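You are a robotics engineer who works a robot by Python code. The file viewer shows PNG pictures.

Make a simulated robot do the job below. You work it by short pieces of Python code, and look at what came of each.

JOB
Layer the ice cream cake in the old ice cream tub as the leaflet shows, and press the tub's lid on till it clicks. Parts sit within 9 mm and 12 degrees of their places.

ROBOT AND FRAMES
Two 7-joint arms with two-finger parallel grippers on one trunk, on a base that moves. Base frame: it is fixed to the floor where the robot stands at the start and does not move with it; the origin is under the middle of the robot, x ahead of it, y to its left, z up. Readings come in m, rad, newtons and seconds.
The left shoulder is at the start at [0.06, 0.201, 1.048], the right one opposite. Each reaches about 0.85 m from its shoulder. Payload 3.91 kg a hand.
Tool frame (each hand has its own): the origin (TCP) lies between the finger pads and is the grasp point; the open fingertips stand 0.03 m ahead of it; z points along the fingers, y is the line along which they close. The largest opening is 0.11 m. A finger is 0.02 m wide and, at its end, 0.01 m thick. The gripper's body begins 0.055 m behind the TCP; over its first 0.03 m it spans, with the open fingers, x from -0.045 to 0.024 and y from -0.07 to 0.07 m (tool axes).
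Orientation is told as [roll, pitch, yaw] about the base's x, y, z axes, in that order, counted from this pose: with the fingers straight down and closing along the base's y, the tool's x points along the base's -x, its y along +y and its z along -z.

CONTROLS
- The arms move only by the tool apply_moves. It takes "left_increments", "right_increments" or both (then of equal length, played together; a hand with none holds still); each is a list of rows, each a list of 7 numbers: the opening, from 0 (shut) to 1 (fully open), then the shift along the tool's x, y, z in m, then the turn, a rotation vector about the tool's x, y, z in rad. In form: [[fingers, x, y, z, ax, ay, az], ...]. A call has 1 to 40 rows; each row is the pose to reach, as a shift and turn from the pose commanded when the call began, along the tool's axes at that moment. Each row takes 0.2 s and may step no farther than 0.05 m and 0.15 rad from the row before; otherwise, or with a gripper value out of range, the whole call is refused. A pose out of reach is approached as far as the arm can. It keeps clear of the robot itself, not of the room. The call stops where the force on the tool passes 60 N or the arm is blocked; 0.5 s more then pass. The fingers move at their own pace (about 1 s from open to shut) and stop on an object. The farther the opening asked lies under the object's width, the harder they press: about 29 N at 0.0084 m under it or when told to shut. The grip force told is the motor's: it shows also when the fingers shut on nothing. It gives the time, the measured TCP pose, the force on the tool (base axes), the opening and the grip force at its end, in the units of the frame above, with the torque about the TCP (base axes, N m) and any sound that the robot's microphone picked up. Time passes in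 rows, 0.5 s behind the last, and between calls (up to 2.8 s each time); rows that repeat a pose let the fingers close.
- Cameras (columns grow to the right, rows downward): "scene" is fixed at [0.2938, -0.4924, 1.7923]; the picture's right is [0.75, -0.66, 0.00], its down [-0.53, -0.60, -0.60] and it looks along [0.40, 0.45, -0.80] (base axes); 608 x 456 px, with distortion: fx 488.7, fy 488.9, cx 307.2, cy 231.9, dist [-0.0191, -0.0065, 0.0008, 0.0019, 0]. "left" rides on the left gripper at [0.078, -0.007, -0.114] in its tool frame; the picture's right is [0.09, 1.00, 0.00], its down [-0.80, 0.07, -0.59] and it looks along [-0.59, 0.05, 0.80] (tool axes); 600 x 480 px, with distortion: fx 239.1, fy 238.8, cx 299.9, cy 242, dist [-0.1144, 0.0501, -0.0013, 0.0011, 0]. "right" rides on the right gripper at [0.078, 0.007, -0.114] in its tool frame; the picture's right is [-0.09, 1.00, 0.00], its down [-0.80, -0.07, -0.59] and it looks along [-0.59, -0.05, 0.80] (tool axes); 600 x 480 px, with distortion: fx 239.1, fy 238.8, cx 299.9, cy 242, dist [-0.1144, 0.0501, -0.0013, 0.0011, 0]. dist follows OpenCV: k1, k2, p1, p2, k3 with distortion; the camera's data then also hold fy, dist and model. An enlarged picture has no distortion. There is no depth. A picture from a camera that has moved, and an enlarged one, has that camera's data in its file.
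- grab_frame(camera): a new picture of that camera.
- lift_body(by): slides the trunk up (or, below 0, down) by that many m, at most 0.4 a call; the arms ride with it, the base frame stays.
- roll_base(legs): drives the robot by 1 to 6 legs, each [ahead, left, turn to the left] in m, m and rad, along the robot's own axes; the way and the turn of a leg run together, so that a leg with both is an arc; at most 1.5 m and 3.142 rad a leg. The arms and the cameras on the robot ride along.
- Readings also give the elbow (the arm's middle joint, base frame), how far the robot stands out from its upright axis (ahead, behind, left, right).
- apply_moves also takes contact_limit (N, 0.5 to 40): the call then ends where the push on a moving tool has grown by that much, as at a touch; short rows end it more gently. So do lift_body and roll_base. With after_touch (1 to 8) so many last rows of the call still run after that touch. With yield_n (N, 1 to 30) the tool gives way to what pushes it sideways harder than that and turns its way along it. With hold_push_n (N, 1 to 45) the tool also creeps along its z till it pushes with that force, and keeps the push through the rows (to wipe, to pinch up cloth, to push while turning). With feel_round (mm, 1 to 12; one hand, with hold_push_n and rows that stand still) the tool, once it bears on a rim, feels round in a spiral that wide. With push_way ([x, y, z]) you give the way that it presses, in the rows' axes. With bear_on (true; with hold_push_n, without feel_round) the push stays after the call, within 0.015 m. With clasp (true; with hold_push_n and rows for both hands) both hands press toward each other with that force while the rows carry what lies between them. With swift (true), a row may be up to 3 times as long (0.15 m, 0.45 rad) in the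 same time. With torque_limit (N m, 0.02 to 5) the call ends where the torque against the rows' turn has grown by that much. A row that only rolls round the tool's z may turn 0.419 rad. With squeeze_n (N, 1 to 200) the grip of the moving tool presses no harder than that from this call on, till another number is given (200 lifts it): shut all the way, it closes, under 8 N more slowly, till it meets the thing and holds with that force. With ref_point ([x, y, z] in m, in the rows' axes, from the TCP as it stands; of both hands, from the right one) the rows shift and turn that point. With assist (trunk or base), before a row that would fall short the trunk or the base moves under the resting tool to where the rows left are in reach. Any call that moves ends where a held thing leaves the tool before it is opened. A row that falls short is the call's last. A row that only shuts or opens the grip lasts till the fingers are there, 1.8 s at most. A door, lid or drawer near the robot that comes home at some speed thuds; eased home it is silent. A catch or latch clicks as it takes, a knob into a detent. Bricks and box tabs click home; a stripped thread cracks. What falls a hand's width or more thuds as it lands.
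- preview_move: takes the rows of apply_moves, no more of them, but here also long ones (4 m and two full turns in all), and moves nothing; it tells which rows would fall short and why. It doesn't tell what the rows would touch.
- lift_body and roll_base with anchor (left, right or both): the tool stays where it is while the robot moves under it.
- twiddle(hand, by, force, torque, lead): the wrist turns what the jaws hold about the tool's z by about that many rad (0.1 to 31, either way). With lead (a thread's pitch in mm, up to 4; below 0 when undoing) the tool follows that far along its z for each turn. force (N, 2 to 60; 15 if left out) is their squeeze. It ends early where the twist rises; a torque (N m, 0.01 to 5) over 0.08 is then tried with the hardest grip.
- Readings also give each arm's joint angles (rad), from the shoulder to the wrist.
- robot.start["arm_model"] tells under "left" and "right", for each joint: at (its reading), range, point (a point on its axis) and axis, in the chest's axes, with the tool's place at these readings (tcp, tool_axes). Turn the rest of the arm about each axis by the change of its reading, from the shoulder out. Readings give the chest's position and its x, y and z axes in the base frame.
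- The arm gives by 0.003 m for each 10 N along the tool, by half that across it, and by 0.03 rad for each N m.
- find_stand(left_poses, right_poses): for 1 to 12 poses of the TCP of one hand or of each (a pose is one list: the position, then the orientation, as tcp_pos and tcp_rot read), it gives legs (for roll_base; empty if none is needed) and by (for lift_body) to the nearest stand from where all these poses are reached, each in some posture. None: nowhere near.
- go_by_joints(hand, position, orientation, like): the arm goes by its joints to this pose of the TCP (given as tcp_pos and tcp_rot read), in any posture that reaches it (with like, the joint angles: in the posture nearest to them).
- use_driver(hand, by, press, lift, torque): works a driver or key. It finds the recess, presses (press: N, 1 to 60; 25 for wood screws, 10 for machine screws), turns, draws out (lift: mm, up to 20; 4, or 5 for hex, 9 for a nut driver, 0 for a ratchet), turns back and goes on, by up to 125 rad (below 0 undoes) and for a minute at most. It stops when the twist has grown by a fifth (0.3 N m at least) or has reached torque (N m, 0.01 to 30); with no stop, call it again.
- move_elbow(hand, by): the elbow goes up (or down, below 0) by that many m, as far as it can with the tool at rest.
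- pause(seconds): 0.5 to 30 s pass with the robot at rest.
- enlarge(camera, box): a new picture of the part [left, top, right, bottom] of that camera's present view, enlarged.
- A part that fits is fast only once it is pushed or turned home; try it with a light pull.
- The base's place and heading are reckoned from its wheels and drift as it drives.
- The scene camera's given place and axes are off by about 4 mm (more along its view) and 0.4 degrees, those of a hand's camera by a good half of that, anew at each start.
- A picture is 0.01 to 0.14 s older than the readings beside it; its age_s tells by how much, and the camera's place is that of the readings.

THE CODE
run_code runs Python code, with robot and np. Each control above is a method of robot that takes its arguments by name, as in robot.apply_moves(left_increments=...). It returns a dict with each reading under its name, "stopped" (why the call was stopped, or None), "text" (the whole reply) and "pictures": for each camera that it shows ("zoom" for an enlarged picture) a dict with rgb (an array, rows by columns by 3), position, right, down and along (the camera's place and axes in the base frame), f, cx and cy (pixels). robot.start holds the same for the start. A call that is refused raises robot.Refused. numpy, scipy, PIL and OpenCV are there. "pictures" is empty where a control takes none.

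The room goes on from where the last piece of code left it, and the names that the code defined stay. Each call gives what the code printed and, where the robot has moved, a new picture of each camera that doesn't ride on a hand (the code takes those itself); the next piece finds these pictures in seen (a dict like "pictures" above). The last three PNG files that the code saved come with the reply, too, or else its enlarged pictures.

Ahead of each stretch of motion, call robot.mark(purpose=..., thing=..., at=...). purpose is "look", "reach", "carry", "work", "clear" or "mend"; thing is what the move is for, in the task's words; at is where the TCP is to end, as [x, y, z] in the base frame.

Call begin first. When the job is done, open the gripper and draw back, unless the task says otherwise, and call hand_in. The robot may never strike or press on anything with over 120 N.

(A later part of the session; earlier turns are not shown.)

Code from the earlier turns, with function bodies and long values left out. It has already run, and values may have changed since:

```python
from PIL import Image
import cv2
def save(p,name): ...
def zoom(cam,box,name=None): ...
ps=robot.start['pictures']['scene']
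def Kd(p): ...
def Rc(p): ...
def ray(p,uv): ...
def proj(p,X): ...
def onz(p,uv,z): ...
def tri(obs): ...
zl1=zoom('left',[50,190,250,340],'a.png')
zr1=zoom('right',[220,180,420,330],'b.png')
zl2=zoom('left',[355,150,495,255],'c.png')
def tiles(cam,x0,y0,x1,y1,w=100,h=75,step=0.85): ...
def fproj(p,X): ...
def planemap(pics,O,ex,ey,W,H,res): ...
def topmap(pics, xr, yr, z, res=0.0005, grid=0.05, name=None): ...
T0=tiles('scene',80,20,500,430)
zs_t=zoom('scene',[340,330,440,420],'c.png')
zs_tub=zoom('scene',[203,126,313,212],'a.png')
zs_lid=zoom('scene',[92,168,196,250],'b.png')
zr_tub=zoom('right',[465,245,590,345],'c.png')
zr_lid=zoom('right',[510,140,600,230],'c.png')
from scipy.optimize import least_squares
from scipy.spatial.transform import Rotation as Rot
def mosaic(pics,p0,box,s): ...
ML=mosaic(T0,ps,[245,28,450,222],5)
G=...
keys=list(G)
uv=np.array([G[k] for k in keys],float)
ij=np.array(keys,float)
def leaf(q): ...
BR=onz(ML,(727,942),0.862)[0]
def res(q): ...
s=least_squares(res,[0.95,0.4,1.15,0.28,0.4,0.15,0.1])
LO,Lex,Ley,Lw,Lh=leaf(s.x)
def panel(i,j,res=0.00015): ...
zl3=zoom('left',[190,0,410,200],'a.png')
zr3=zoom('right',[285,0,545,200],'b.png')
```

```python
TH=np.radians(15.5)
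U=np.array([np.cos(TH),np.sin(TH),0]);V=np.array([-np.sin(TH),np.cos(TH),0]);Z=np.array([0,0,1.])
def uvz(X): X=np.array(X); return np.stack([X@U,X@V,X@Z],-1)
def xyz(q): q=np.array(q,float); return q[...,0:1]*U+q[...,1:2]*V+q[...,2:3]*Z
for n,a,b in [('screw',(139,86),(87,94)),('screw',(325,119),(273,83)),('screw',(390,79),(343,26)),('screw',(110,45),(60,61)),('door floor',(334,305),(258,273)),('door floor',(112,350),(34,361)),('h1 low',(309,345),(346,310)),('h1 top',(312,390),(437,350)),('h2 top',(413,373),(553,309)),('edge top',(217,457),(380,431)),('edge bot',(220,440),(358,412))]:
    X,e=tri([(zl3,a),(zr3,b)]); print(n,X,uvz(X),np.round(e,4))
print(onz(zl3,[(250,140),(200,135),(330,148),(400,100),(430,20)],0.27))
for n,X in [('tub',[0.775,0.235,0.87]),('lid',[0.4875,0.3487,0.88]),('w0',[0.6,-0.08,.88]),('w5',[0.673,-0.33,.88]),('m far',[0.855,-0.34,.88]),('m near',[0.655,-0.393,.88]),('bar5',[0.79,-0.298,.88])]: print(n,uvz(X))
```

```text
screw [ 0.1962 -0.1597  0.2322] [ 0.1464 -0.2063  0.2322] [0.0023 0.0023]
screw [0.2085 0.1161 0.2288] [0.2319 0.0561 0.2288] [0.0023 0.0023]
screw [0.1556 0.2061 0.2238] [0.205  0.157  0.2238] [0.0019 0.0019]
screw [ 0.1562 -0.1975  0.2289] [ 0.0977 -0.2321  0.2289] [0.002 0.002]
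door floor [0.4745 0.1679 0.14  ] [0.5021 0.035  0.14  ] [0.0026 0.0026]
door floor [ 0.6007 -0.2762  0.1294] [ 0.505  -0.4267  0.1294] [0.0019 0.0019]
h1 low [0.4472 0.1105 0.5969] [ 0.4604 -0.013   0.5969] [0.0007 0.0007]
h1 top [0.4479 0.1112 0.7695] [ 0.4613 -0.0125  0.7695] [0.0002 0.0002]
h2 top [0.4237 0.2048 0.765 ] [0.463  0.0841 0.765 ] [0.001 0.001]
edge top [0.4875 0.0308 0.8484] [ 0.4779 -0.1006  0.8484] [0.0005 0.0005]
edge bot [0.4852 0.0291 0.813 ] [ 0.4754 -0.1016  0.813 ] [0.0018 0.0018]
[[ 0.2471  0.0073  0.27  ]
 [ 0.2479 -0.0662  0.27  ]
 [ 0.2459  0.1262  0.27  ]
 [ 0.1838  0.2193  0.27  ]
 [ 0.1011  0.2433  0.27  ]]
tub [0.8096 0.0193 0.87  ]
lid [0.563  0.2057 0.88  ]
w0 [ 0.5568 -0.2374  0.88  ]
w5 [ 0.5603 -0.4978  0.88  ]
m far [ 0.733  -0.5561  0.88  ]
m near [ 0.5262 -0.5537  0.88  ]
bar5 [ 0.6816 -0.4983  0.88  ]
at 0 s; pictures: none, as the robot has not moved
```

```python
def P(u,v,z,yaw=0): return list(xyz([u,v,z]))+[0,0,TH+np.radians(yaw)]
rp=[P(0.557,-0.237,0.9),P(0.68,-0.5,0.9),P(0.735,-0.556,0.9),P(0.735,-0.556,0.98),P(0.81,0.065,0.89),P(0.81,0.065,1.01),P(0.855,0.02,0.9,90),P(0.855,0.02,1.01,90),P(0.85,0.06,0.94),P(0.85,0.06,1.01)]
r=robot.find_stand(right_poses=[[float(x) for x in p] for p in rp]); print(r['text'])
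lp=[P(0.563,0.30,0.9),P(0.81,0.115,1.0)]
r=robot.find_stand(right_poses=[[float(x) for x in p] for p in rp],left_poses=[[float(x) for x in p] for p in lp]); print(r['text'])
print('leaflet',uvz(LO),uvz(LO+3*Lh*Ley),uvz(BR))
for z in (1.0,1.05,1.1): print(z,uvz(onz(ps,[(122,105),(215,95),(170,72),(168,130),(200,118),(135,122)],z)))
print(uvz(onz(ps,[(155,165),(185,176),(215,150)],0.87)))
zf1=zoom('right',[135,185,260,285],'a.png');zf2=zoom('right',[350,175,475,275],'b.png')
zoom('scene',[70,0,290,185],'c.png')
```

```text
legs: [[0.15, 0.0, 0.0], [0.0, 0.0, 1.047]]
by: 0.0
legs: None
by: None
leaflet [1.0304 0.0974 1.0965] [0.8979 0.0979 0.8682] [ 0.8929 -0.316   0.862 ]
1.0 [[0.739  0.3897 1.    ]
 [0.8985 0.2147 1.    ]
 [0.9101 0.3826 1.    ]
 [0.7317 0.2243 1.    ]
 [0.8077 0.1878 1.    ]
 [0.7095 0.3138 1.    ]]
1.05 [[0.7019 0.3302 1.05  ]
 [0.8513 0.1662 1.05  ]
 [0.8622 0.3235 1.05  ]
 [0.695  0.1753 1.05  ]
 [0.7663 0.141  1.05  ]
 [0.6743 0.2591 1.05  ]]
1.1 [[0.6649 0.2707 1.1   ]
 [0.8042 0.1178 1.1   ]
 [0.8144 0.2645 1.1   ]
 [0.6584 0.1262 1.1   ]
 [0.7249 0.0943 1.1   ]
 [0.6391 0.2044 1.1   ]]
[[0.705  0.2856 0.87  ]
 [0.7179 0.1914 0.87  ]
 [0.8356 0.1877 0.87  ]]
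at 0 s; pictures: scene, a.png, b.png, c.png
```

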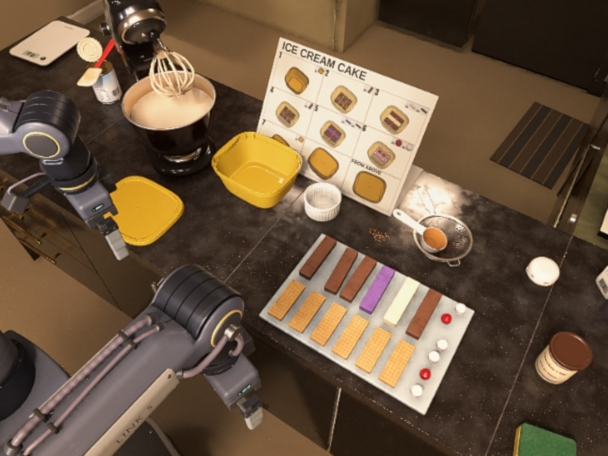

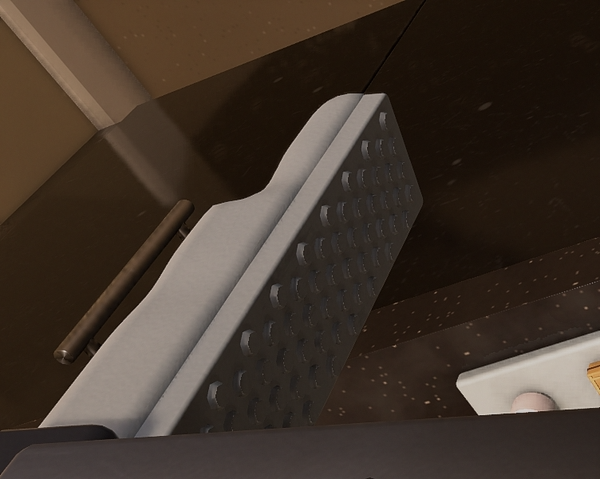

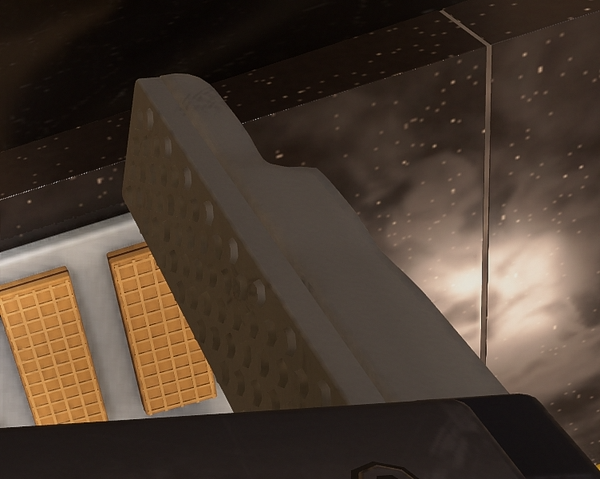

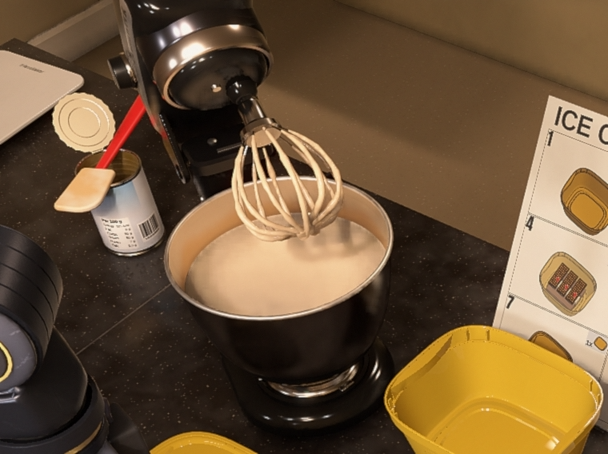

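```python
outl=onz(zl3,[(80,10),(95,65),(130,108),(170,128),(250,140),(330,148),(370,132),(405,92),(428,20)],0.2)[:,:2]; print(outl)
pts=np.array([[0.735,-0.556],[0.68,-0.5],[0.85,0.06],[0.855,0.02],[0.81,0.065]])
for phi in (0,10,15,20,30,40):
    a=np.radians(phi);R2=np.array([[np.cos(a),-np.sin(a)],[np.sin(a),np.cos(a)]])
    ext=(outl@R2.T)[:,0].max(); u0=0.46-ext
    best=min((np.linalg.norm(pts-(np.array([u0,v0])+R2@[0.0588,-0.201]),axis=1).max(),v0) for v0 in np.arange(-0.1,0.15,0.005))
    print(phi,round(u0,3),best, 'left hand',np.array([u0,best[1]])+R2@[0.367,0.092],'right hand',np.array([u0,best[1]])+R2@[0.367,-0.254])
def Rtool(rot):
    return Rot.from_euler('xyz',rot).as_matrix()@np.diag([-1,1,-1.])
st=robot.start
Rt=Rtool(st['right_tcp_rot']);pt=np.array(st['right_tcp_pos'])
print((zf1['position']-pt)@Rt)
def on_tool_plane(p,uv,axis,val,pt,Rt):
    v=ray(p,uv)@Rt;o=(p['position']-pt)@Rt
    return o+v*((val-o[axis])/v[:,axis])[:,None]
print(on_tool_plane(zf1,[(386,95),(424,203)],2,0.03,pt,Rt))
print(on_tool_plane(zf2,[(135,80),(122,195)],2,0.03,pt,Rt))
print(on_tool_plane(zf1,[(386,95),(424,203),(180,435),(300,425)],1,-0.055,pt,Rt))
print(on_tool_plane(zf2,[(135,80),(122,195),(358,402),(234,410)],1,0.055,pt,Rt))
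print(on_tool_plane(zf1,[(386,95),(340,95),(318,108),(285,155),(266,190),(212,206),(150,295),(40,427)],0,0.01,pt,Rt))
print(on_tool_plane(zf2,[(135,80),(185,74),(208,85),(245,125),(268,163),(318,169),(395,268),(505,392)],0,0.01,pt,Rt))
```

```text
[[ 0.1222 -0.2432]
 [ 0.1781 -0.2301]
 [ 0.2224 -0.1833]
 [ 0.2408 -0.1233]
 [ 0.2443  0.0018]
 [ 0.2429  0.1289]
 [ 0.2179  0.1891]
 [ 0.1669  0.2342]
 [ 0.0884  0.2513]]
0 0.216 (np.float64(0.6132406621020579), np.float64(0.05000000000000013)) left hand [0.5827 0.142 ] right hand [ 0.5827 -0.204 ]
10 0.201 (np.float64(0.5968370553007525), np.float64(0.03000000000000011)) left hand [0.5469 0.1843] right hand [ 0.607  -0.1564]
15 0.196 (np.float64(0.5879360920002424), np.float64(0.0200000000000001)) left hand [0.5262 0.2039] right hand [ 0.6158 -0.1304]
20 0.188 (np.float64(0.5804265217443513), np.float64(0.010000000000000092)) left hand [0.5018 0.222 ] right hand [ 0.6201 -0.1032]
30 0.176 (np.float64(0.5686401010281068), np.float64(-0.01499999999999993)) left hand [0.4476 0.2482] right hand [ 0.6206 -0.0515]
40 0.172 (np.float64(0.5523169646445405), np.float64(-0.04999999999999996)) left hand [0.3939 0.2564] right hand [ 0.6163 -0.0087]
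[ 0.0786  0.0066 -0.1139]
[[ 0.0102 -0.0582  0.03  ]
 [-0.009  -0.058   0.03  ]]
[[ 0.0102  0.0527  0.03  ]
 [-0.0088  0.0528  0.03  ]]
[[ 0.0135 -0.055   0.023 ]
 [-0.005  -0.055   0.0234]
 [ 0.0125 -0.055  -0.0431]
 [-0.0024 -0.055  -0.0268]]
[[ 0.0069  0.055   0.0371]
 [-0.0129  0.055   0.0367]
 [ 0.0085  0.055  -0.0386]
 [-0.0129  0.055  -0.0156]]
[[ 0.01   -0.0583  0.0304]
 [ 0.01   -0.0658  0.0317]
 [ 0.01   -0.0679  0.0279]
 [ 0.01   -0.0677  0.0142]
 [ 0.01   -0.0668  0.005 ]
 [ 0.01   -0.0727  0.002 ]
 [ 0.01   -0.0718 -0.0168]
 [ 0.01   -0.0728 -0.0379]]
[[ 0.01    0.0529  0.0305]
 [ 0.01    0.0602  0.0311]
 [ 0.01    0.0621  0.0269]
 [ 0.01    0.0628  0.0142]
 [ 0.01    0.062   0.0039]
 [ 0.01    0.0671  0.0015]
 [ 0.01    0.0665 -0.02  ]
 [ 0.01    0.067  -0.0402]]
at 0 s; pictures: none, as the robot has not moved
```

```python
tgt=xyz([0.185,0.01,0])[:2]; b0=np.array(st['robot x, y, heading']); th=TH+np.radians(20)-b0[2]
Vm=np.array([[np.sin(th)/th,-(1-np.cos(th))/th],[(1-np.cos(th))/th,np.sin(th)/th]])
al=np.linalg.solve(Vm,tgt-b0[:2]); print(al,th)
robot.mark(purpose='reach',thing='wafers and ice cream tub',at=[float(x) for x in xyz([0.617,-0.103,1.155])])
r=robot.roll_base(legs=[[float(al[0]),float(al[1]),float(th)]]); print(r['text']); S=r
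pl=robot.grab_frame(camera='left')['pictures']['left']; save(pl,'a.png')
g=robot.grab_frame(camera='right'); pr=g['pictures']['right']; save(pr,'b.png'); print(g.keys())
```

```text
[0.1865 0.0053] 0.616591884457987
t: 2.5
left_tcp_pos: [0.4186, 0.3497, 1.1668]
left_tcp_rot: [0.0, 0.003, 0.624]
left_force: [-0.1, 0.2, 0.5]
left_wrist_torque: [0.04, 0.01, -0.02]
left_width: 0.1102
left_grasp_force: 0.1
left_joint angles: [-0.649, 0.201, -0.045, 1.578, -0.276, 1.567, 0.634]
left_elbow: [0.1061, 0.3521, 1.3748]
right_tcp_pos: [0.6216, 0.0693, 1.1549]
right_tcp_rot: [0.0, 0.002, 0.624]
right_force: [0.4, 0.4, 0.1]
right_wrist_torque: [-0.02, -0.01, 0.0]
right_width: 0.1099
right_grasp_force: 0.1
right_joint angles: [0.126, 0.0, 0.314, 1.656, -0.344, 1.555, 0.208]
right_elbow: [0.4106, -0.1602, 1.3665]
trunk travel left (down, up): [-0.492, 0.098]
robot x, y, heading: [0.1761, 0.061, 0.619]
stands out: [0.419, 0.287, 0.35, 0.385]
chest position: [0.1764, 0.0614, 1.0472]
chest axes: [[0.8109, 0.5852, -0.0013], [-0.5852, 0.8109, 0.0003], [0.0013, 0.0005, 1.0]]
dict_keys(['stopped', 'text', 'taken', 'pictures'])
at 2 s; pictures: scene, a.png, b.png
```

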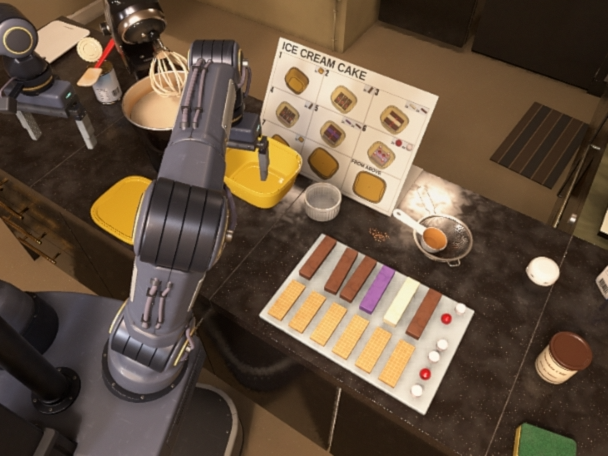

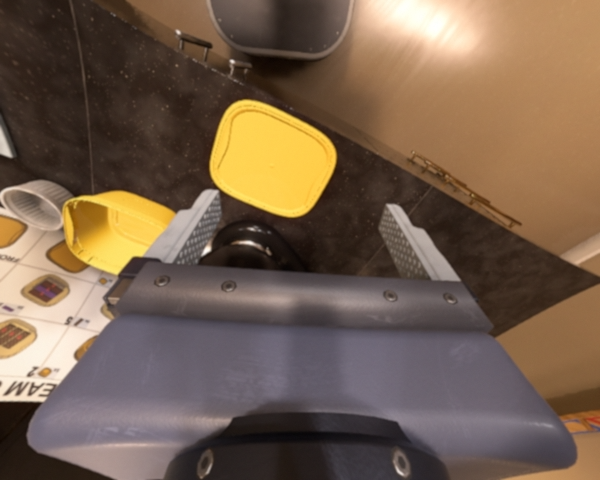

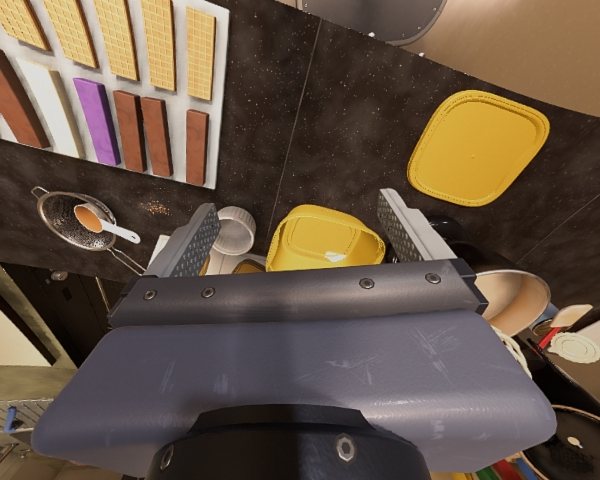

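```python
import time,pickle
t0=time.time()
R1=tiles('right',0,0,570,275,w=125,h=100)
L1=tiles('left',0,60,420,275,w=125,h=100)
print(len(R1),len(L1),time.time()-t0)
S1=S
def cmap(pics,ur,vr,z,res=0.0005,grid=0,name=None,gain=1.0,marks=None):
    W=int(round((vr[1]-vr[0])/res));H=int(round((ur[1]-ur[0])/res))
    O=xyz([ur[1],vr[1],z])
    # cull
    g=np.array([[a,b,z] for a in np.linspace(*ur,25) for b in np.linspace(*vr,25)])
    use=[]
    for p in pics:
        u,v=fproj(p,xyz(g));h,w=p['rgb'].shape[:2]
        if ((u>-60)&(u<w+60)&(v>-60)&(v<h+60)).any(): use.append(p)
    raw=planemap(use,O,-V,-U,W,H,res)
    if name:
        im=np.clip(raw*gain,0,255).astype(np.uint8).copy()
        if grid:
            for x in np.arange(np.ceil(ur[0]/grid)*grid,ur[1],grid):
                i=int(round((ur[1]-x)/res))
                if i<H: im[i,:]=im[i,:]*0.65+np.array([0,255,255])*0.35
                cv2.putText(im,'%.2f'%x,(2,i-2),0,0.4,(0,255,255),1)
            for y in np.arange(np.ceil(vr[0]/grid)*grid,vr[1],grid):
                j=int(round((vr[1]-y)/res))
                if j<W: im[:,j]=im[:,j]*0.65+np.array([0,255,255])*0.35
                cv2.putText(im,'%.2f'%y,(j+2,12),0,0.4,(0,255,255),1)
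        for m in (marks or []):
            m=np.array(m); pp=np.c_[(vr[1]-m[:,1])/res,(ur[1]-m[:,0])/res]
            cv2.polylines(im,[np.round(pp*16).astype(np.int32)],True,(0,0,255),1,cv2.LINE_AA,4)
        Image.fromarray(im).save(name)
    return raw
mR=cmap(R1,(0.46,0.95),(-0.55,0.4),0.855,0.0008,0.1,'a.png')
mL=cmap(L1,(0.46,0.95),(-0.55,0.4),0.855,0.0008,0.1,'b.png')
mS=cmap(T0,(0.46,0.95),(-0.55,0.4),0.855,0.0008,0.1,'c.png')
print(time.time()-t0)
```

```text
24 12 16.068262577056885
22.670761108398438
at 2 s; pictures: a.png, b.png, c.png
```

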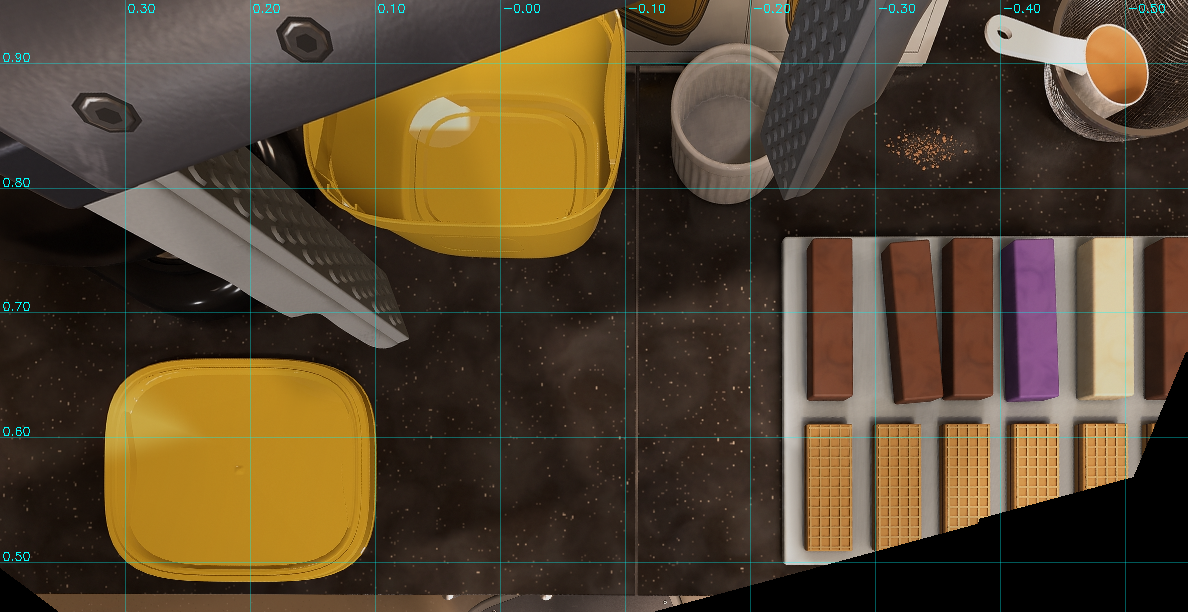

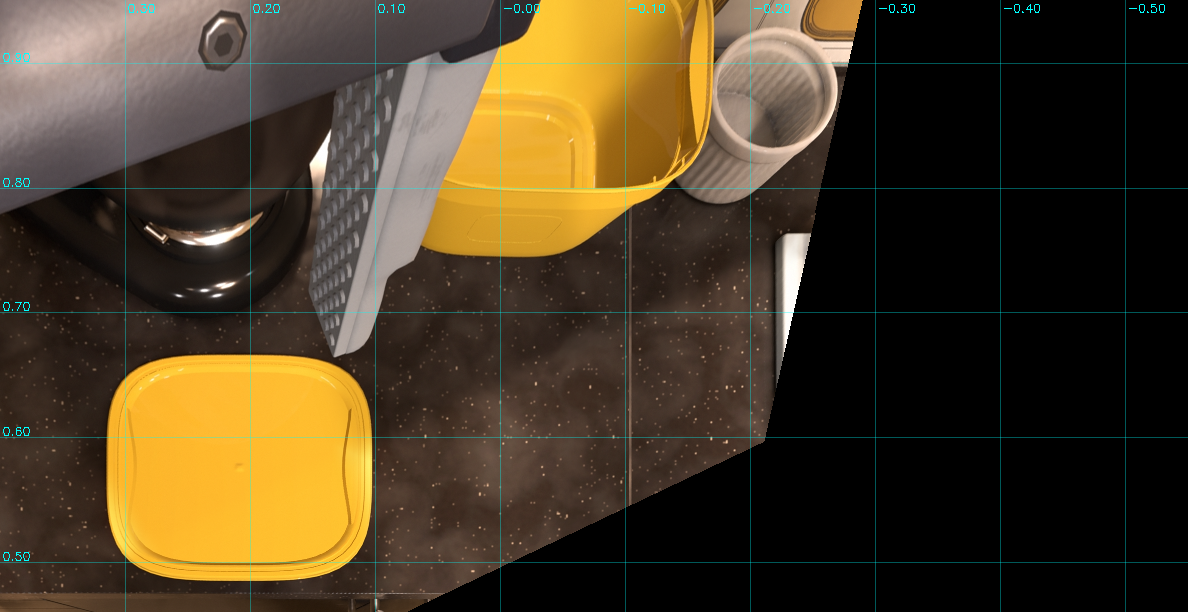

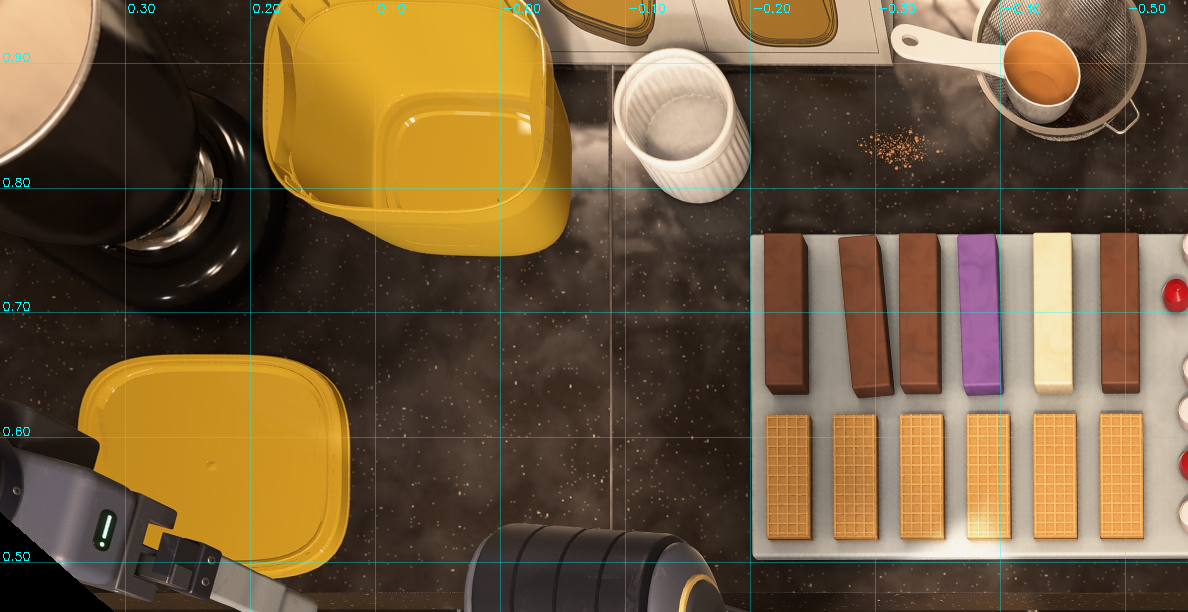

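```python
zlf1=zoom('left',[130,175,255,275],'a.png');zlf2=zoom('left',[350,190,475,290],'b.png')
VIEWS={'S':dict(pics=T0,cam='scene',old=False),'R1':dict(pics=R1,cam='right',old=False),'L1':dict(pics=L1,cam='left',old=False),
 'R0':dict(pics=[zf2,zr_lid,zr3,zr_tub,zr1],cam='right',old=True),'L0':dict(pics=[zl1,zl2,zl3],cam='left',old=True)}
def hp(im,s1=1.2,s2=6):
    g=cv2.cvtColor(im,cv2.COLOR_RGB2GRAY).astype(np.float32)
    return cv2.GaussianBlur(g,(0,0),s1)-cv2.GaussianBlur(g,(0,0),s2)
def match_maps(A,B,ur,vr,res,z,half=30,search=60,step=40,thr=0.6,dark=True):
    a=hp(A);b=hp(B);out=[]
    ga=cv2.GaussianBlur(A.max(2),(0,0),4); 
    H,W=a.shape
    for i in range(half,H-half,step):
        for j in range(half,W-half,step):
            pa=ga[i-half:i+half+1,j-half:j+half+1]
            if pa.min()<6 or (dark and pa.max()>125): continue
            t=a[i-half:i+half+1,j-half:j+half+1]
            i0=max(0,i-half-search);j0=max(0,j-half-search)
            sb=b[i0:i+half+search+1,j0:j+half+search+1]
            if sb.std()<0.05: continue
            c=cv2.matchTemplate(sb,t,cv2.TM_CCOEFF_NORMED)
            _,m,_,(x,y)=cv2.minMaxLoc(c)
            if m<thr or m>0.9999 or x in(0,c.shape[1]-1) or y in(0,c.shape[0]-1): continue
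            c2=c.copy();c2[max(0,y-5):y+6,max(0,x-5):x+6]=0
            if c2.max()>m*0.7: continue
            dx=0.5*(c[y,x-1]-c[y,x+1])/(c[y,x-1]-2*c[y,x]+c[y,x+1]);dy=0.5*(c[y-1,x]-c[y+1,x])/(c[y-1,x]-2*c[y,x]+c[y+1,x])
            ib=i0+y+dy+half;jb=j0+x+dx+half
            out.append([xyz([ur[1]-i*res,vr[1]-j*res,z]),xyz([ur[1]-ib*res,vr[1]-jb*res,z])])
    return np.array(out).reshape(-1,2,3)
ur,vr=(0.474,0.95),(-0.6,0.5)
maps={k:cmap(v['pics'],ur,vr,0.855,0.0005) for k,v in VIEWS.items()}
def camdirs(p,X):
    d=(X-p['position'])@Rc(p).T; return d/np.linalg.norm(d,axis=1,keepdims=True)
MATCH=[]
for a,b in [('R1','S'),('L1','S'),('R1','L1'),('R0','R1'),('R0','L1'),('R0','S'),('L0','L1'),('L0','R1'),('L0','S')]:
    m=match_maps(maps[a],maps[b],ur,vr,0.0005,0.855)
    print(a,b,len(m),np.median(uvz(m[:,1]-m[:,0]),0) if len(m) else '')
    if len(m)>3: MATCH.append((a,b,camdirs(VIEWS[a]['pics'][0],m[:,0]),camdirs(VIEWS[b]['pics'][0],m[:,1]),'counter'))
```

```text
R1 S 215 [0.0012 0.0214 0.    ]
L1 S 170 [0.0006 0.0163 0.    ]
R1 L1 209 [0.0005 0.005  0.    ]
R0 R1 63 [ 0.0031 -0.0056  0.    ]
R0 L1 51 [ 0.0039 -0.0012  0.    ]
R0 S 47 [0.0046 0.0151 0.    ]
L0 L1 29 [ 0.0009 -0.0059  0.    ]
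L0 R1 39 [-0.     -0.0088  0.    ]
L0 S 24 [0.0015 0.0126 0.    ]
at 2 s; pictures: a.png, b.png
```

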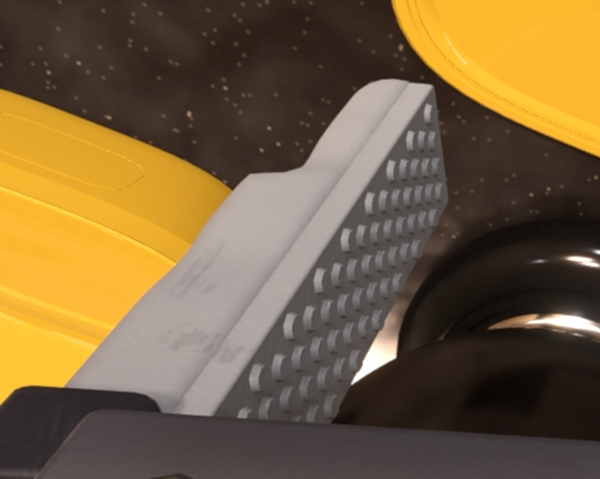

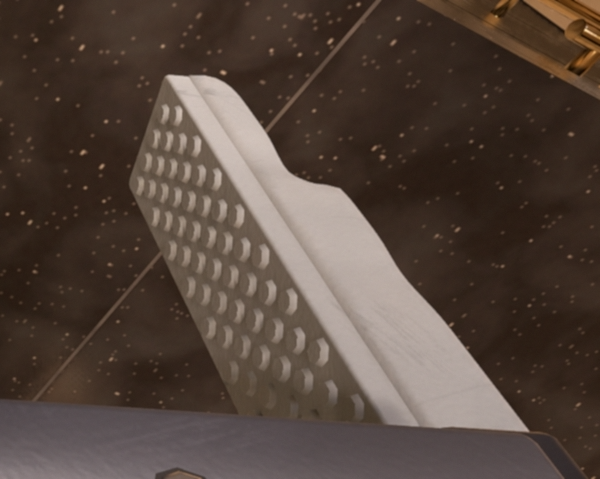

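```python
def fobs(p,uv,hand,S):
    Rt=Rtool(S[hand+'_tcp_rot']);pt=np.array(S[hand+'_tcp_pos'])
    return (hand,(p['position']-pt)@Rt,Rc(p)@Rt,ray(p,uv)[0]@Rc(p).T)
FO=[(fobs(zf1,(386,95),'right',st),1,-1),(fobs(zf1,(424,203),'right',st),-1,-1),(fobs(zf2,(135,80),'right',st),1,1),(fobs(zf2,(122,195),'right',st),-1,1),
    (fobs(zlf1,(432,86),'left',S1),1,-1),(fobs(zlf1,(447,200),'left',S1),-1,-1),(fobs(zlf2,(167,76),'left',S1),1,1),(fobs(zlf2,(129,184),'left',S1),-1,1)]
CAMS=['scene','left','right']; PLANES={'counter':0.852}; PLPRIOR={}
CAL=None
def unpack(q):
    c={k:q[6*i:6*i+6] for i,k in enumerate(CAMS)}; c['odo']=q[18:21]; c['fing']=q[21:25]; n=25
    c['pl']={k:q[n+i] for i,k in enumerate(PLANES)}; n+=len(PLANES)
    c['view']={k:q[n+6*i:n+6*i+6] for i,k in enumerate(VIEWS)}
    return c
def cpose(p,cam,c,view=None,old=False):
    R=Rc(p); d=c[cam]+(c['view'].get(view,0) if view else 0)
    o=np.array(p['position'])+d[:3]@R; R=Rot.from_rotvec(d[3:]).as_matrix()@R
    if old:
        Q=Rot.from_rotvec([0,0,c['odo'][2]]).as_matrix(); o=Q@o+np.r_[c['odo'][:2],0]; R=R@Q.T
    return o,R
def bres(q,detail=False):
    c=unpack(q); out=[]
    ps_={k:cpose(v['pics'][0],v['cam'],c,k,v['old']) for k,v in VIEWS.items()}
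    for a,b,da,db,pn in MATCH:
        X=[]
        for k,d in ((a,da),(b,db)):
            o,R=ps_[k]; w=d@R; X.append(o+w*((c['pl'][pn]-o[2])/w[:,2])[:,None])
        e=(X[0]-X[1])[:,:2]
        if detail: print(a,b,pn,len(e),'med err mm',np.median(np.linalg.norm(e,axis=1))*1000)
        out.append(e.ravel()/0.0003)
    for (h,o,R,d),sx,sy in FO:
        o2=o+c[h][:3]@R; w=d@(Rot.from_rotvec(c[h][3:]).as_matrix()@R)
        X=np.array([c['fing'][3]+sx*(0.0097+c['fing'][0]),sy*(0.0555+c['fing'][1]),0.03+c['fing'][2]])-o2
        out.append((X-w*(X@w))/0.0004)
    out+= [c['scene']/np.array([.005,.005,.008,.008,.008,.008]),c['left']/np.array([.002,.002,.003,.004,.004,.004]),c['right']/np.array([.002,.002,.003,.004,.004,.004]),c['odo']/0.006,c['fing']/np.array([.0005,.0005,.001,.0003])]
    for k in VIEWS: out.append(c['view'][k]/np.array([.0004]*3+[.001]*3))
    return np.concatenate(out)
def solve(verbose=True):
    global CAL
    q0=np.r_[np.zeros(25),list(PLANES.values()),np.zeros(6*len(VIEWS))]
    s=least_squares(bres,q0,x_scale=1e-3,max_nfev=15)
    s=least_squares(bres,s.x,x_scale=1e-3,loss='soft_l1',f_scale=2,max_nfev=30)
    CAL=unpack(s.x); sd=unpack(np.sqrt(np.diag(np.linalg.inv(s.jac.T@s.jac))))
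    if verbose: bres(s.x,True)
    for k in CAMS+['odo','fing']: print(k,CAL[k]*1000,'+-',sd[k]*1000)
    print(CAL['pl'],sd['pl'])
    for k in VIEWS: print(k,np.round(CAL['view'][k]*1000,2))
solve()
def cor(p,cam,view=None,old=False):
    o,R=cpose(p,cam,CAL,view,old); q=dict(p); q.update(position=o,right=R[0],down=R[1],along=R[2]); return q
def CV(k): v=VIEWS[k]; return [cor(p,v['cam'],k,v['old']) for p in v['pics']]
```

```text
R1 S counter 215 med err mm 0.027904695864364015
L1 S counter 170 med err mm 0.029471047258343923
R1 L1 counter 209 med err mm 0.03903119416507796
R0 R1 counter 63 med err mm 0.06032665963361814
R0 L1 counter 51 med err mm 0.0444316101630627
R0 S counter 47 med err mm 0.042802543600216326
L0 L1 counter 29 med err mm 0.08485750446632279
L0 R1 counter 39 med err mm 0.05333991371205717
L0 S counter 24 med err mm 0.05759337564858096
scene [-217.8972 -122.9965  546.1647    2.0642   -9.102     0.3838] +- [15.372   7.933  33.4404  1.5464  1.9199  1.9762]
left [-4.0014 -2.0742 -0.8013  0.7589  1.4479 -0.7135] +- [0.4331 0.6646 1.7108 1.5197 1.7063 1.7578]
right [ 4.0858  0.4216 -5.5694  3.7799  1.3901 -0.2989] +- [0.5103 0.6463 1.7848 1.1645 1.6808 1.7602]
odo [118.7131 164.6542  -3.8376] +- [ 7.2043 12.1886  1.3237]
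fing [0.0209 0.7984 0.2686 0.0025] +- [0.1844 0.5704 0.9326 0.2961]
{'counter': np.float64(1.1531012274266261)} {'counter': np.float64(0.01772070473632232)}
S [-0.06 -0.06  0.04  0.03 -0.12  0.01]
R1 [113.38   0.56   0.01   0.43  -2.09  -0.55]
L1 [-114.98   -1.09   -0.23   -2.01    0.2    -0.51]
R0 [127.73   0.03  -1.04   0.22  -0.18   0.37]
L0 [-100.85   -0.15    1.04    0.83    2.63    0.68]
at 2 s; pictures: none, as the robot has not moved
```

```python
def clean(m):
    a,b,da,db,pn=m
    pa=VIEWS[a]['pics'][0];pb=VIEWS[b]['pics'][0]
    def hit(p,d): w=d@Rc(p); o=p['position']; return (o+w*((PLANES[pn]-o[2])/w[:,2])[:,None])[:,:2]*1000
    Hm,inl=cv2.findHomography(hit(pa,da),hit(pb,db),cv2.RANSAC,0.5)
    inl=inl.ravel()>0
    return a,b,da[inl],db[inl],pn
MATCH=[clean(m) for m in MATCH]
def bres(q,detail=False):
    c=unpack(q); out=[]
    ps_={k:cpose(v['pics'][0],v['cam'],c,k,v['old']) for k,v in VIEWS.items()}
    for a,b,da,db,pn in MATCH:
        X=[];hh=[]
        for k,d in ((a,da),(b,db)):
            o,R=ps_[k]; w=d@R; X.append(o+w*((c['pl'][pn]-o[2])/w[:,2])[:,None]); hh.append((o[2]-c['pl'][pn])/(VIEWS[k]['pics'][0]['position'][2]-PLANES[pn]))
        e=(X[0]-X[1])[:,:2]/np.mean(hh)
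        if detail: print(a,b,pn,len(e),'med err mm %.2f'%(np.median(np.linalg.norm(e,axis=1))*1000))
        out.append(e.ravel()/0.0003*min(1,np.sqrt(40/len(e))))
    for (h,o,R,d),sx,sy in FO:
        o2=o+c[h][:3]@R; w=d@(Rot.from_rotvec(c[h][3:]).as_matrix()@R)
        X=np.array([c['fing'][3]+sx*(0.0097+c['fing'][0]),sy*(0.0555+c['fing'][1]),0.03+c['fing'][2]])-o2
        out.append((X-w*(X@w))/0.0004)
    out+= [c['scene']/np.array([.005,.005,.008,.008,.008,.008]),c['left']/np.array([.002,.002,.003,.004,.004,.004]),c['right']/np.array([.002,.002,.003,.004,.004,.004]),c['odo']/0.006,c['fing']/np.array([.0005,.0005,.001,.0003])]
    for k in VIEWS: out.append(c['view'][k]/np.array([.0004]*3+[.001]*3))
    for k,(m,sg) in PLPRIOR.items(): out.append([(c['pl'][k]-m)/sg])
    return np.concatenate(out)
def solve(verbose=True):
    global CAL
    q0=np.r_[np.zeros(25),list(PLANES.values()),np.zeros(6*len(VIEWS))]
    s=least_squares(bres,q0,x_scale=1e-3,max_nfev=15)
    CAL=unpack(s.x); sd=unpack(np.sqrt(np.diag(np.linalg.inv(s.jac.T@s.jac))))
    if verbose: bres(s.x,True)
    for k in CAMS+['odo','fing']: print(k,np.round(CAL[k]*1000,1),'+-',np.round(sd[k]*1000,1))
    print(CAL['pl'],sd['pl'],s.cost)
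    for k in VIEWS: print(k,np.round(CAL['view'][k]*1000,2))
solve()
```

```text
R1 S counter 214 med err mm 0.07
L1 S counter 168 med err mm 0.07
R1 L1 counter 202 med err mm 0.05
R0 R1 counter 61 med err mm 0.07
R0 L1 counter 46 med err mm 0.04
R0 S counter 47 med err mm 0.10
L0 L1 counter 24 med err mm 0.06
L0 R1 counter 39 med err mm 0.08
L0 S counter 24 med err mm 0.05
scene [ 3.1  1.5 -3.4  4.2 -8.6  2.2] +- [1.3 1.1 1.8 1.2 1.4 1.5]
left [-3.  -1.2 -0.7 -1.1  2.3  2. ] +- [0.3 0.6 1.3 0.9 1.1 1.2]
right [ 2.6 -0.2  0.   3.2 -0.7  1.5] +- [0.3 0.6 1.3 0.8 1.1 1.2]
odo [ 5.2  1.3 -5.2] +- [0.7 0.8 1. ]
fing [-0.1 -0.  -0.1 -0. ] +- [0.2 0.4 0.9 0.3]
{'counter': np.float64(0.8594028591682217)} {'counter': np.float64(0.0015410999376454905)} 23.373989244893842
S [ 0.02  0.01 -0.01  0.06 -0.13  0.03]
R1 [ 0.1  -0.19  0.29  0.05 -0.52  0.03]
L1 [-0.06  0.01 -0.1   0.87  0.17 -0.21]
R0 [-0.07 -0.11 -0.3  -0.13  0.52  0.29]
L0 [ 0.03  0.28  0.12 -0.61 -0.16  0.49]
at 2 s; pictures: none, as the robot has not moved
```

```python
cS=lambda p:cor(p,'scene','S'); cR0=lambda p:cor(p,'right','R0',True); cL0=lambda p:cor(p,'left','L0',True)
def tr(n,obs):
    X,e=tri(obs); print(n,uvz(X),np.round(np.array(e)*1000,1))
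tr('ribA top',[(cS(zs_tub),(240,42)),(cR0(zr_tub),(421,342))])
tr('ribA bot',[(cS(zs_tub),(243,65)),(cR0(zr_tub),(398,319))])
tr('lid ctr',[(cS(zs_lid),(267,222)),(cL0(zl2),(286,276))])
tr('wafer corner',[(cS(zs_t),(322,289)),(cL0(zl1),(112,177)),(cR0(zr1),(114,263))])
vS,vR1,vL1=CV('S'),CV('R1'),CV('L1')
def hscan(A,B,ur,vr,zs,res=0.0003):
    out=[]
    for z in zs:
        a=hp(cmap(A,ur,vr,z,res));b=hp(cmap(B,ur,vr,z,res)); out.append(np.corrcoef(a.ravel(),b.ravel())[0,1])
    return np.c_[zs,out]
print(hscan(vS,vR1,(0.505,0.61),(-0.38,-0.23),np.arange(0.868,0.882,0.001)).T)
def side(ims,name,ax=1): Image.fromarray(np.concatenate([np.array(Image.open(i)) for i in ims],ax)).save(name)
for n,v in (('t1.jpg',vS),('t2.jpg',vR1),('t3.jpg',vL1)): cmap(v,(0.70,0.92),(-0.12,0.12),0.94,0.0004,0.05,n)
side(['t1.jpg','t2.jpg','t3.jpg'],'a.png')
for n,v in (('t1.jpg',vS),('t2.jpg',vR1)): cmap(v,(0.49,0.77),(-0.61,-0.21),0.886,0.0005,0.05,n)
side(['t1.jpg','t2.jpg'],'b.png')
for n,v in (('t1.jpg',vS),('t2.jpg',vR1),('t3.jpg',vL1)): cmap(v,(0.46,0.68),(0.085,0.325),0.872,0.0004,0.05,n)
side(['t1.jpg','t2.jpg','t3.jpg'],'c.png')
```

```text
ribA top [0.8708 0.0834 0.9423] [0.1 0.1]
ribA bot [0.8694 0.0824 0.9293] [0.3 0.3]
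lid ctr [0.5747 0.2055 0.8628] [0.7 0.7]
wafer corner [ 0.5133 -0.5289  0.8762] [0.5 0.9 0.5]
[[ 0.868   0.869   0.87    0.871   0.872   0.873   0.874   0.875   0.876   0.877   0.878   0.879   0.88    0.881   0.882 ]
 [-0.0355 -0.0106  0.0335  0.0302  0.0349  0.0582  0.0576  0.0106 -0.022  -0.0118 -0.0962  0.1248  0.2873  0.0784 -0.071 ]]
at 2 s; pictures: a.png, b.png, c.png
```

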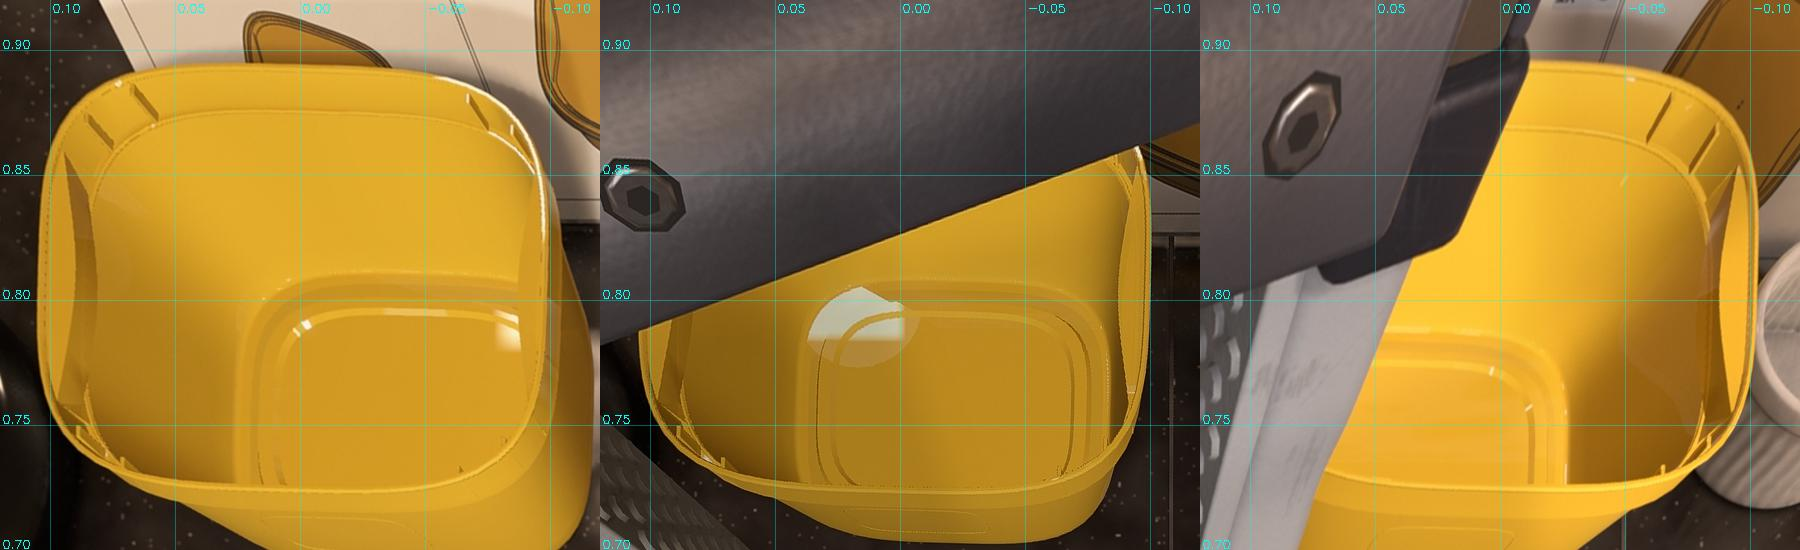

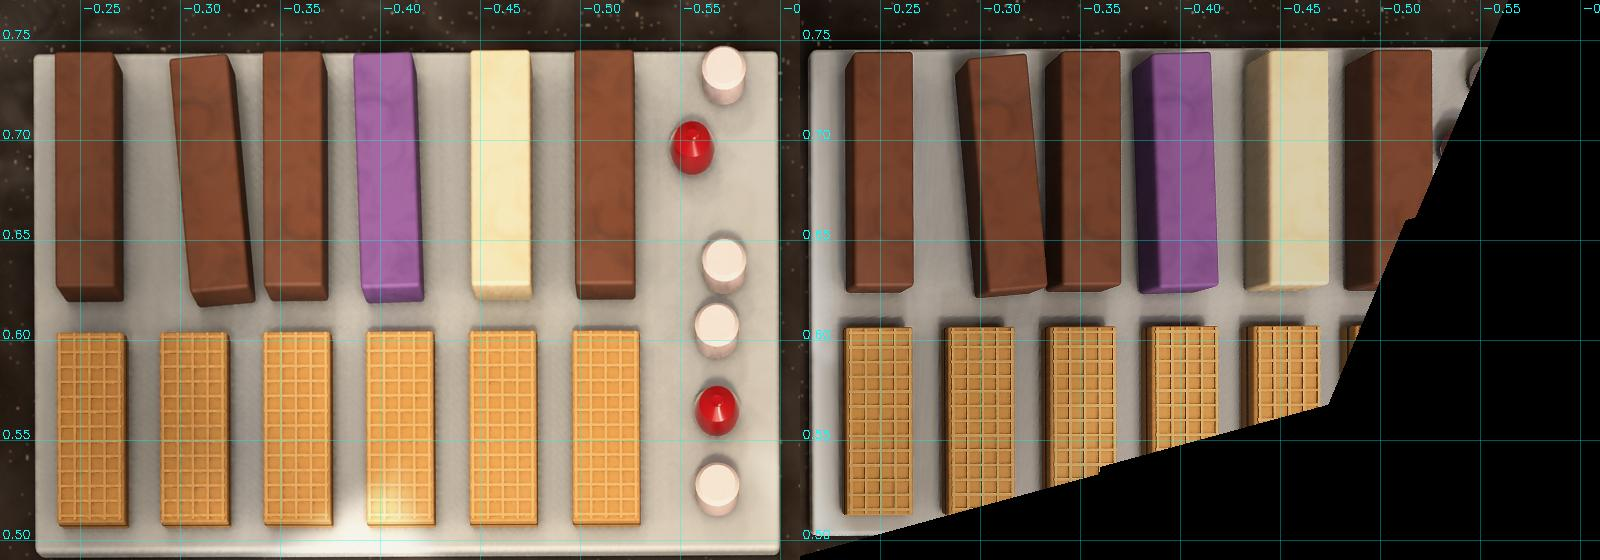

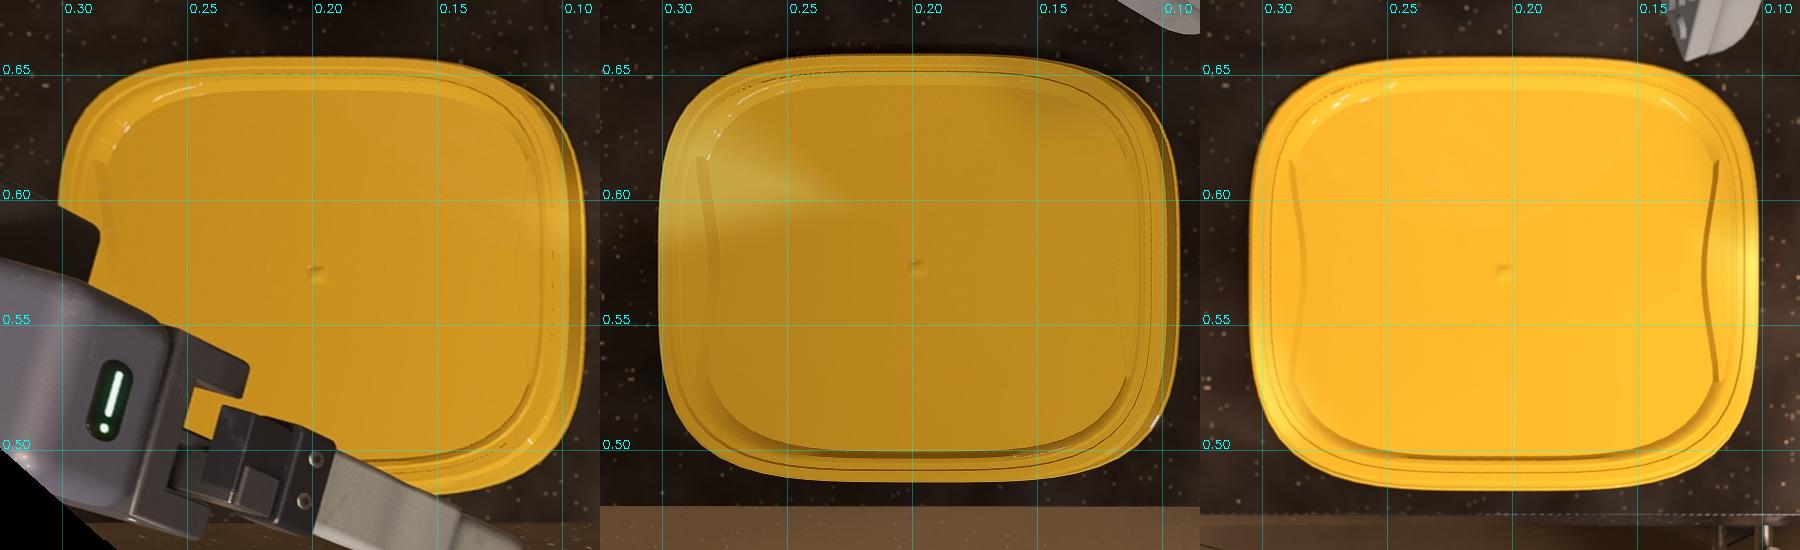

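```python
for n,v in (('t1.jpg',vS),('t2.jpg',vR1),('t3.jpg',vL1)): cmap(v,(0.72,0.90),(-0.10,0.10),0.864,0.000333,0.02,n)
side(['t1.jpg','t2.jpg','t3.jpg'],'a.png')
for n,v in (('t1.jpg',vS),('t2.jpg',vR1)): cmap(v,(0.61,0.76),(-0.61,-0.21),0.8895,0.00025,0.05,n)
side(['t1.jpg','t2.jpg'],'b.png',0)
zr_mix=zoom('right',[450,255,600,400],'c.png')
ps_c=cS(ps); pr_c=cor(pr,'right','R1')
bs=[(122,105),(215,97),(168,130),(200,119),(135,122),(128,90),(200,76)]; br=[(480,270),(520,271),(545,282),(550,298),(538,319)]
def fb(q):
    X=np.r_[uvz(onz(ps_c,bs,q[2])),uvz(onz(pr_c,br,q[2]))]
    return np.linalg.norm(X[:,:2]-q[:2],axis=1)-q[3]
s=least_squares(fb,[0.8,0.25,1.03,0.11]);print('bowl',s.x,s.fun)
print(hscan(vS,vR1,(0.505,0.61),(-0.38,-0.23),np.arange(0.879,0.8812,0.0003)).T)
```

```text
bowl [0.7726 0.2242 1.0565 0.1096] [ 0.0003 -0.0013  0.0008 -0.0001 -0.0052  0.0018 -0.0006  0.0053 -0.0011 -0.0009 -0.0006  0.0015]
[[0.879  0.8793 0.8796 0.8799 0.8802 0.8805 0.8808 0.8811]
 [0.1248 0.2195 0.2802 0.2933 0.2613 0.1993 0.126  0.0562]]
at 2 s; pictures: a.png, b.png, c.png
```

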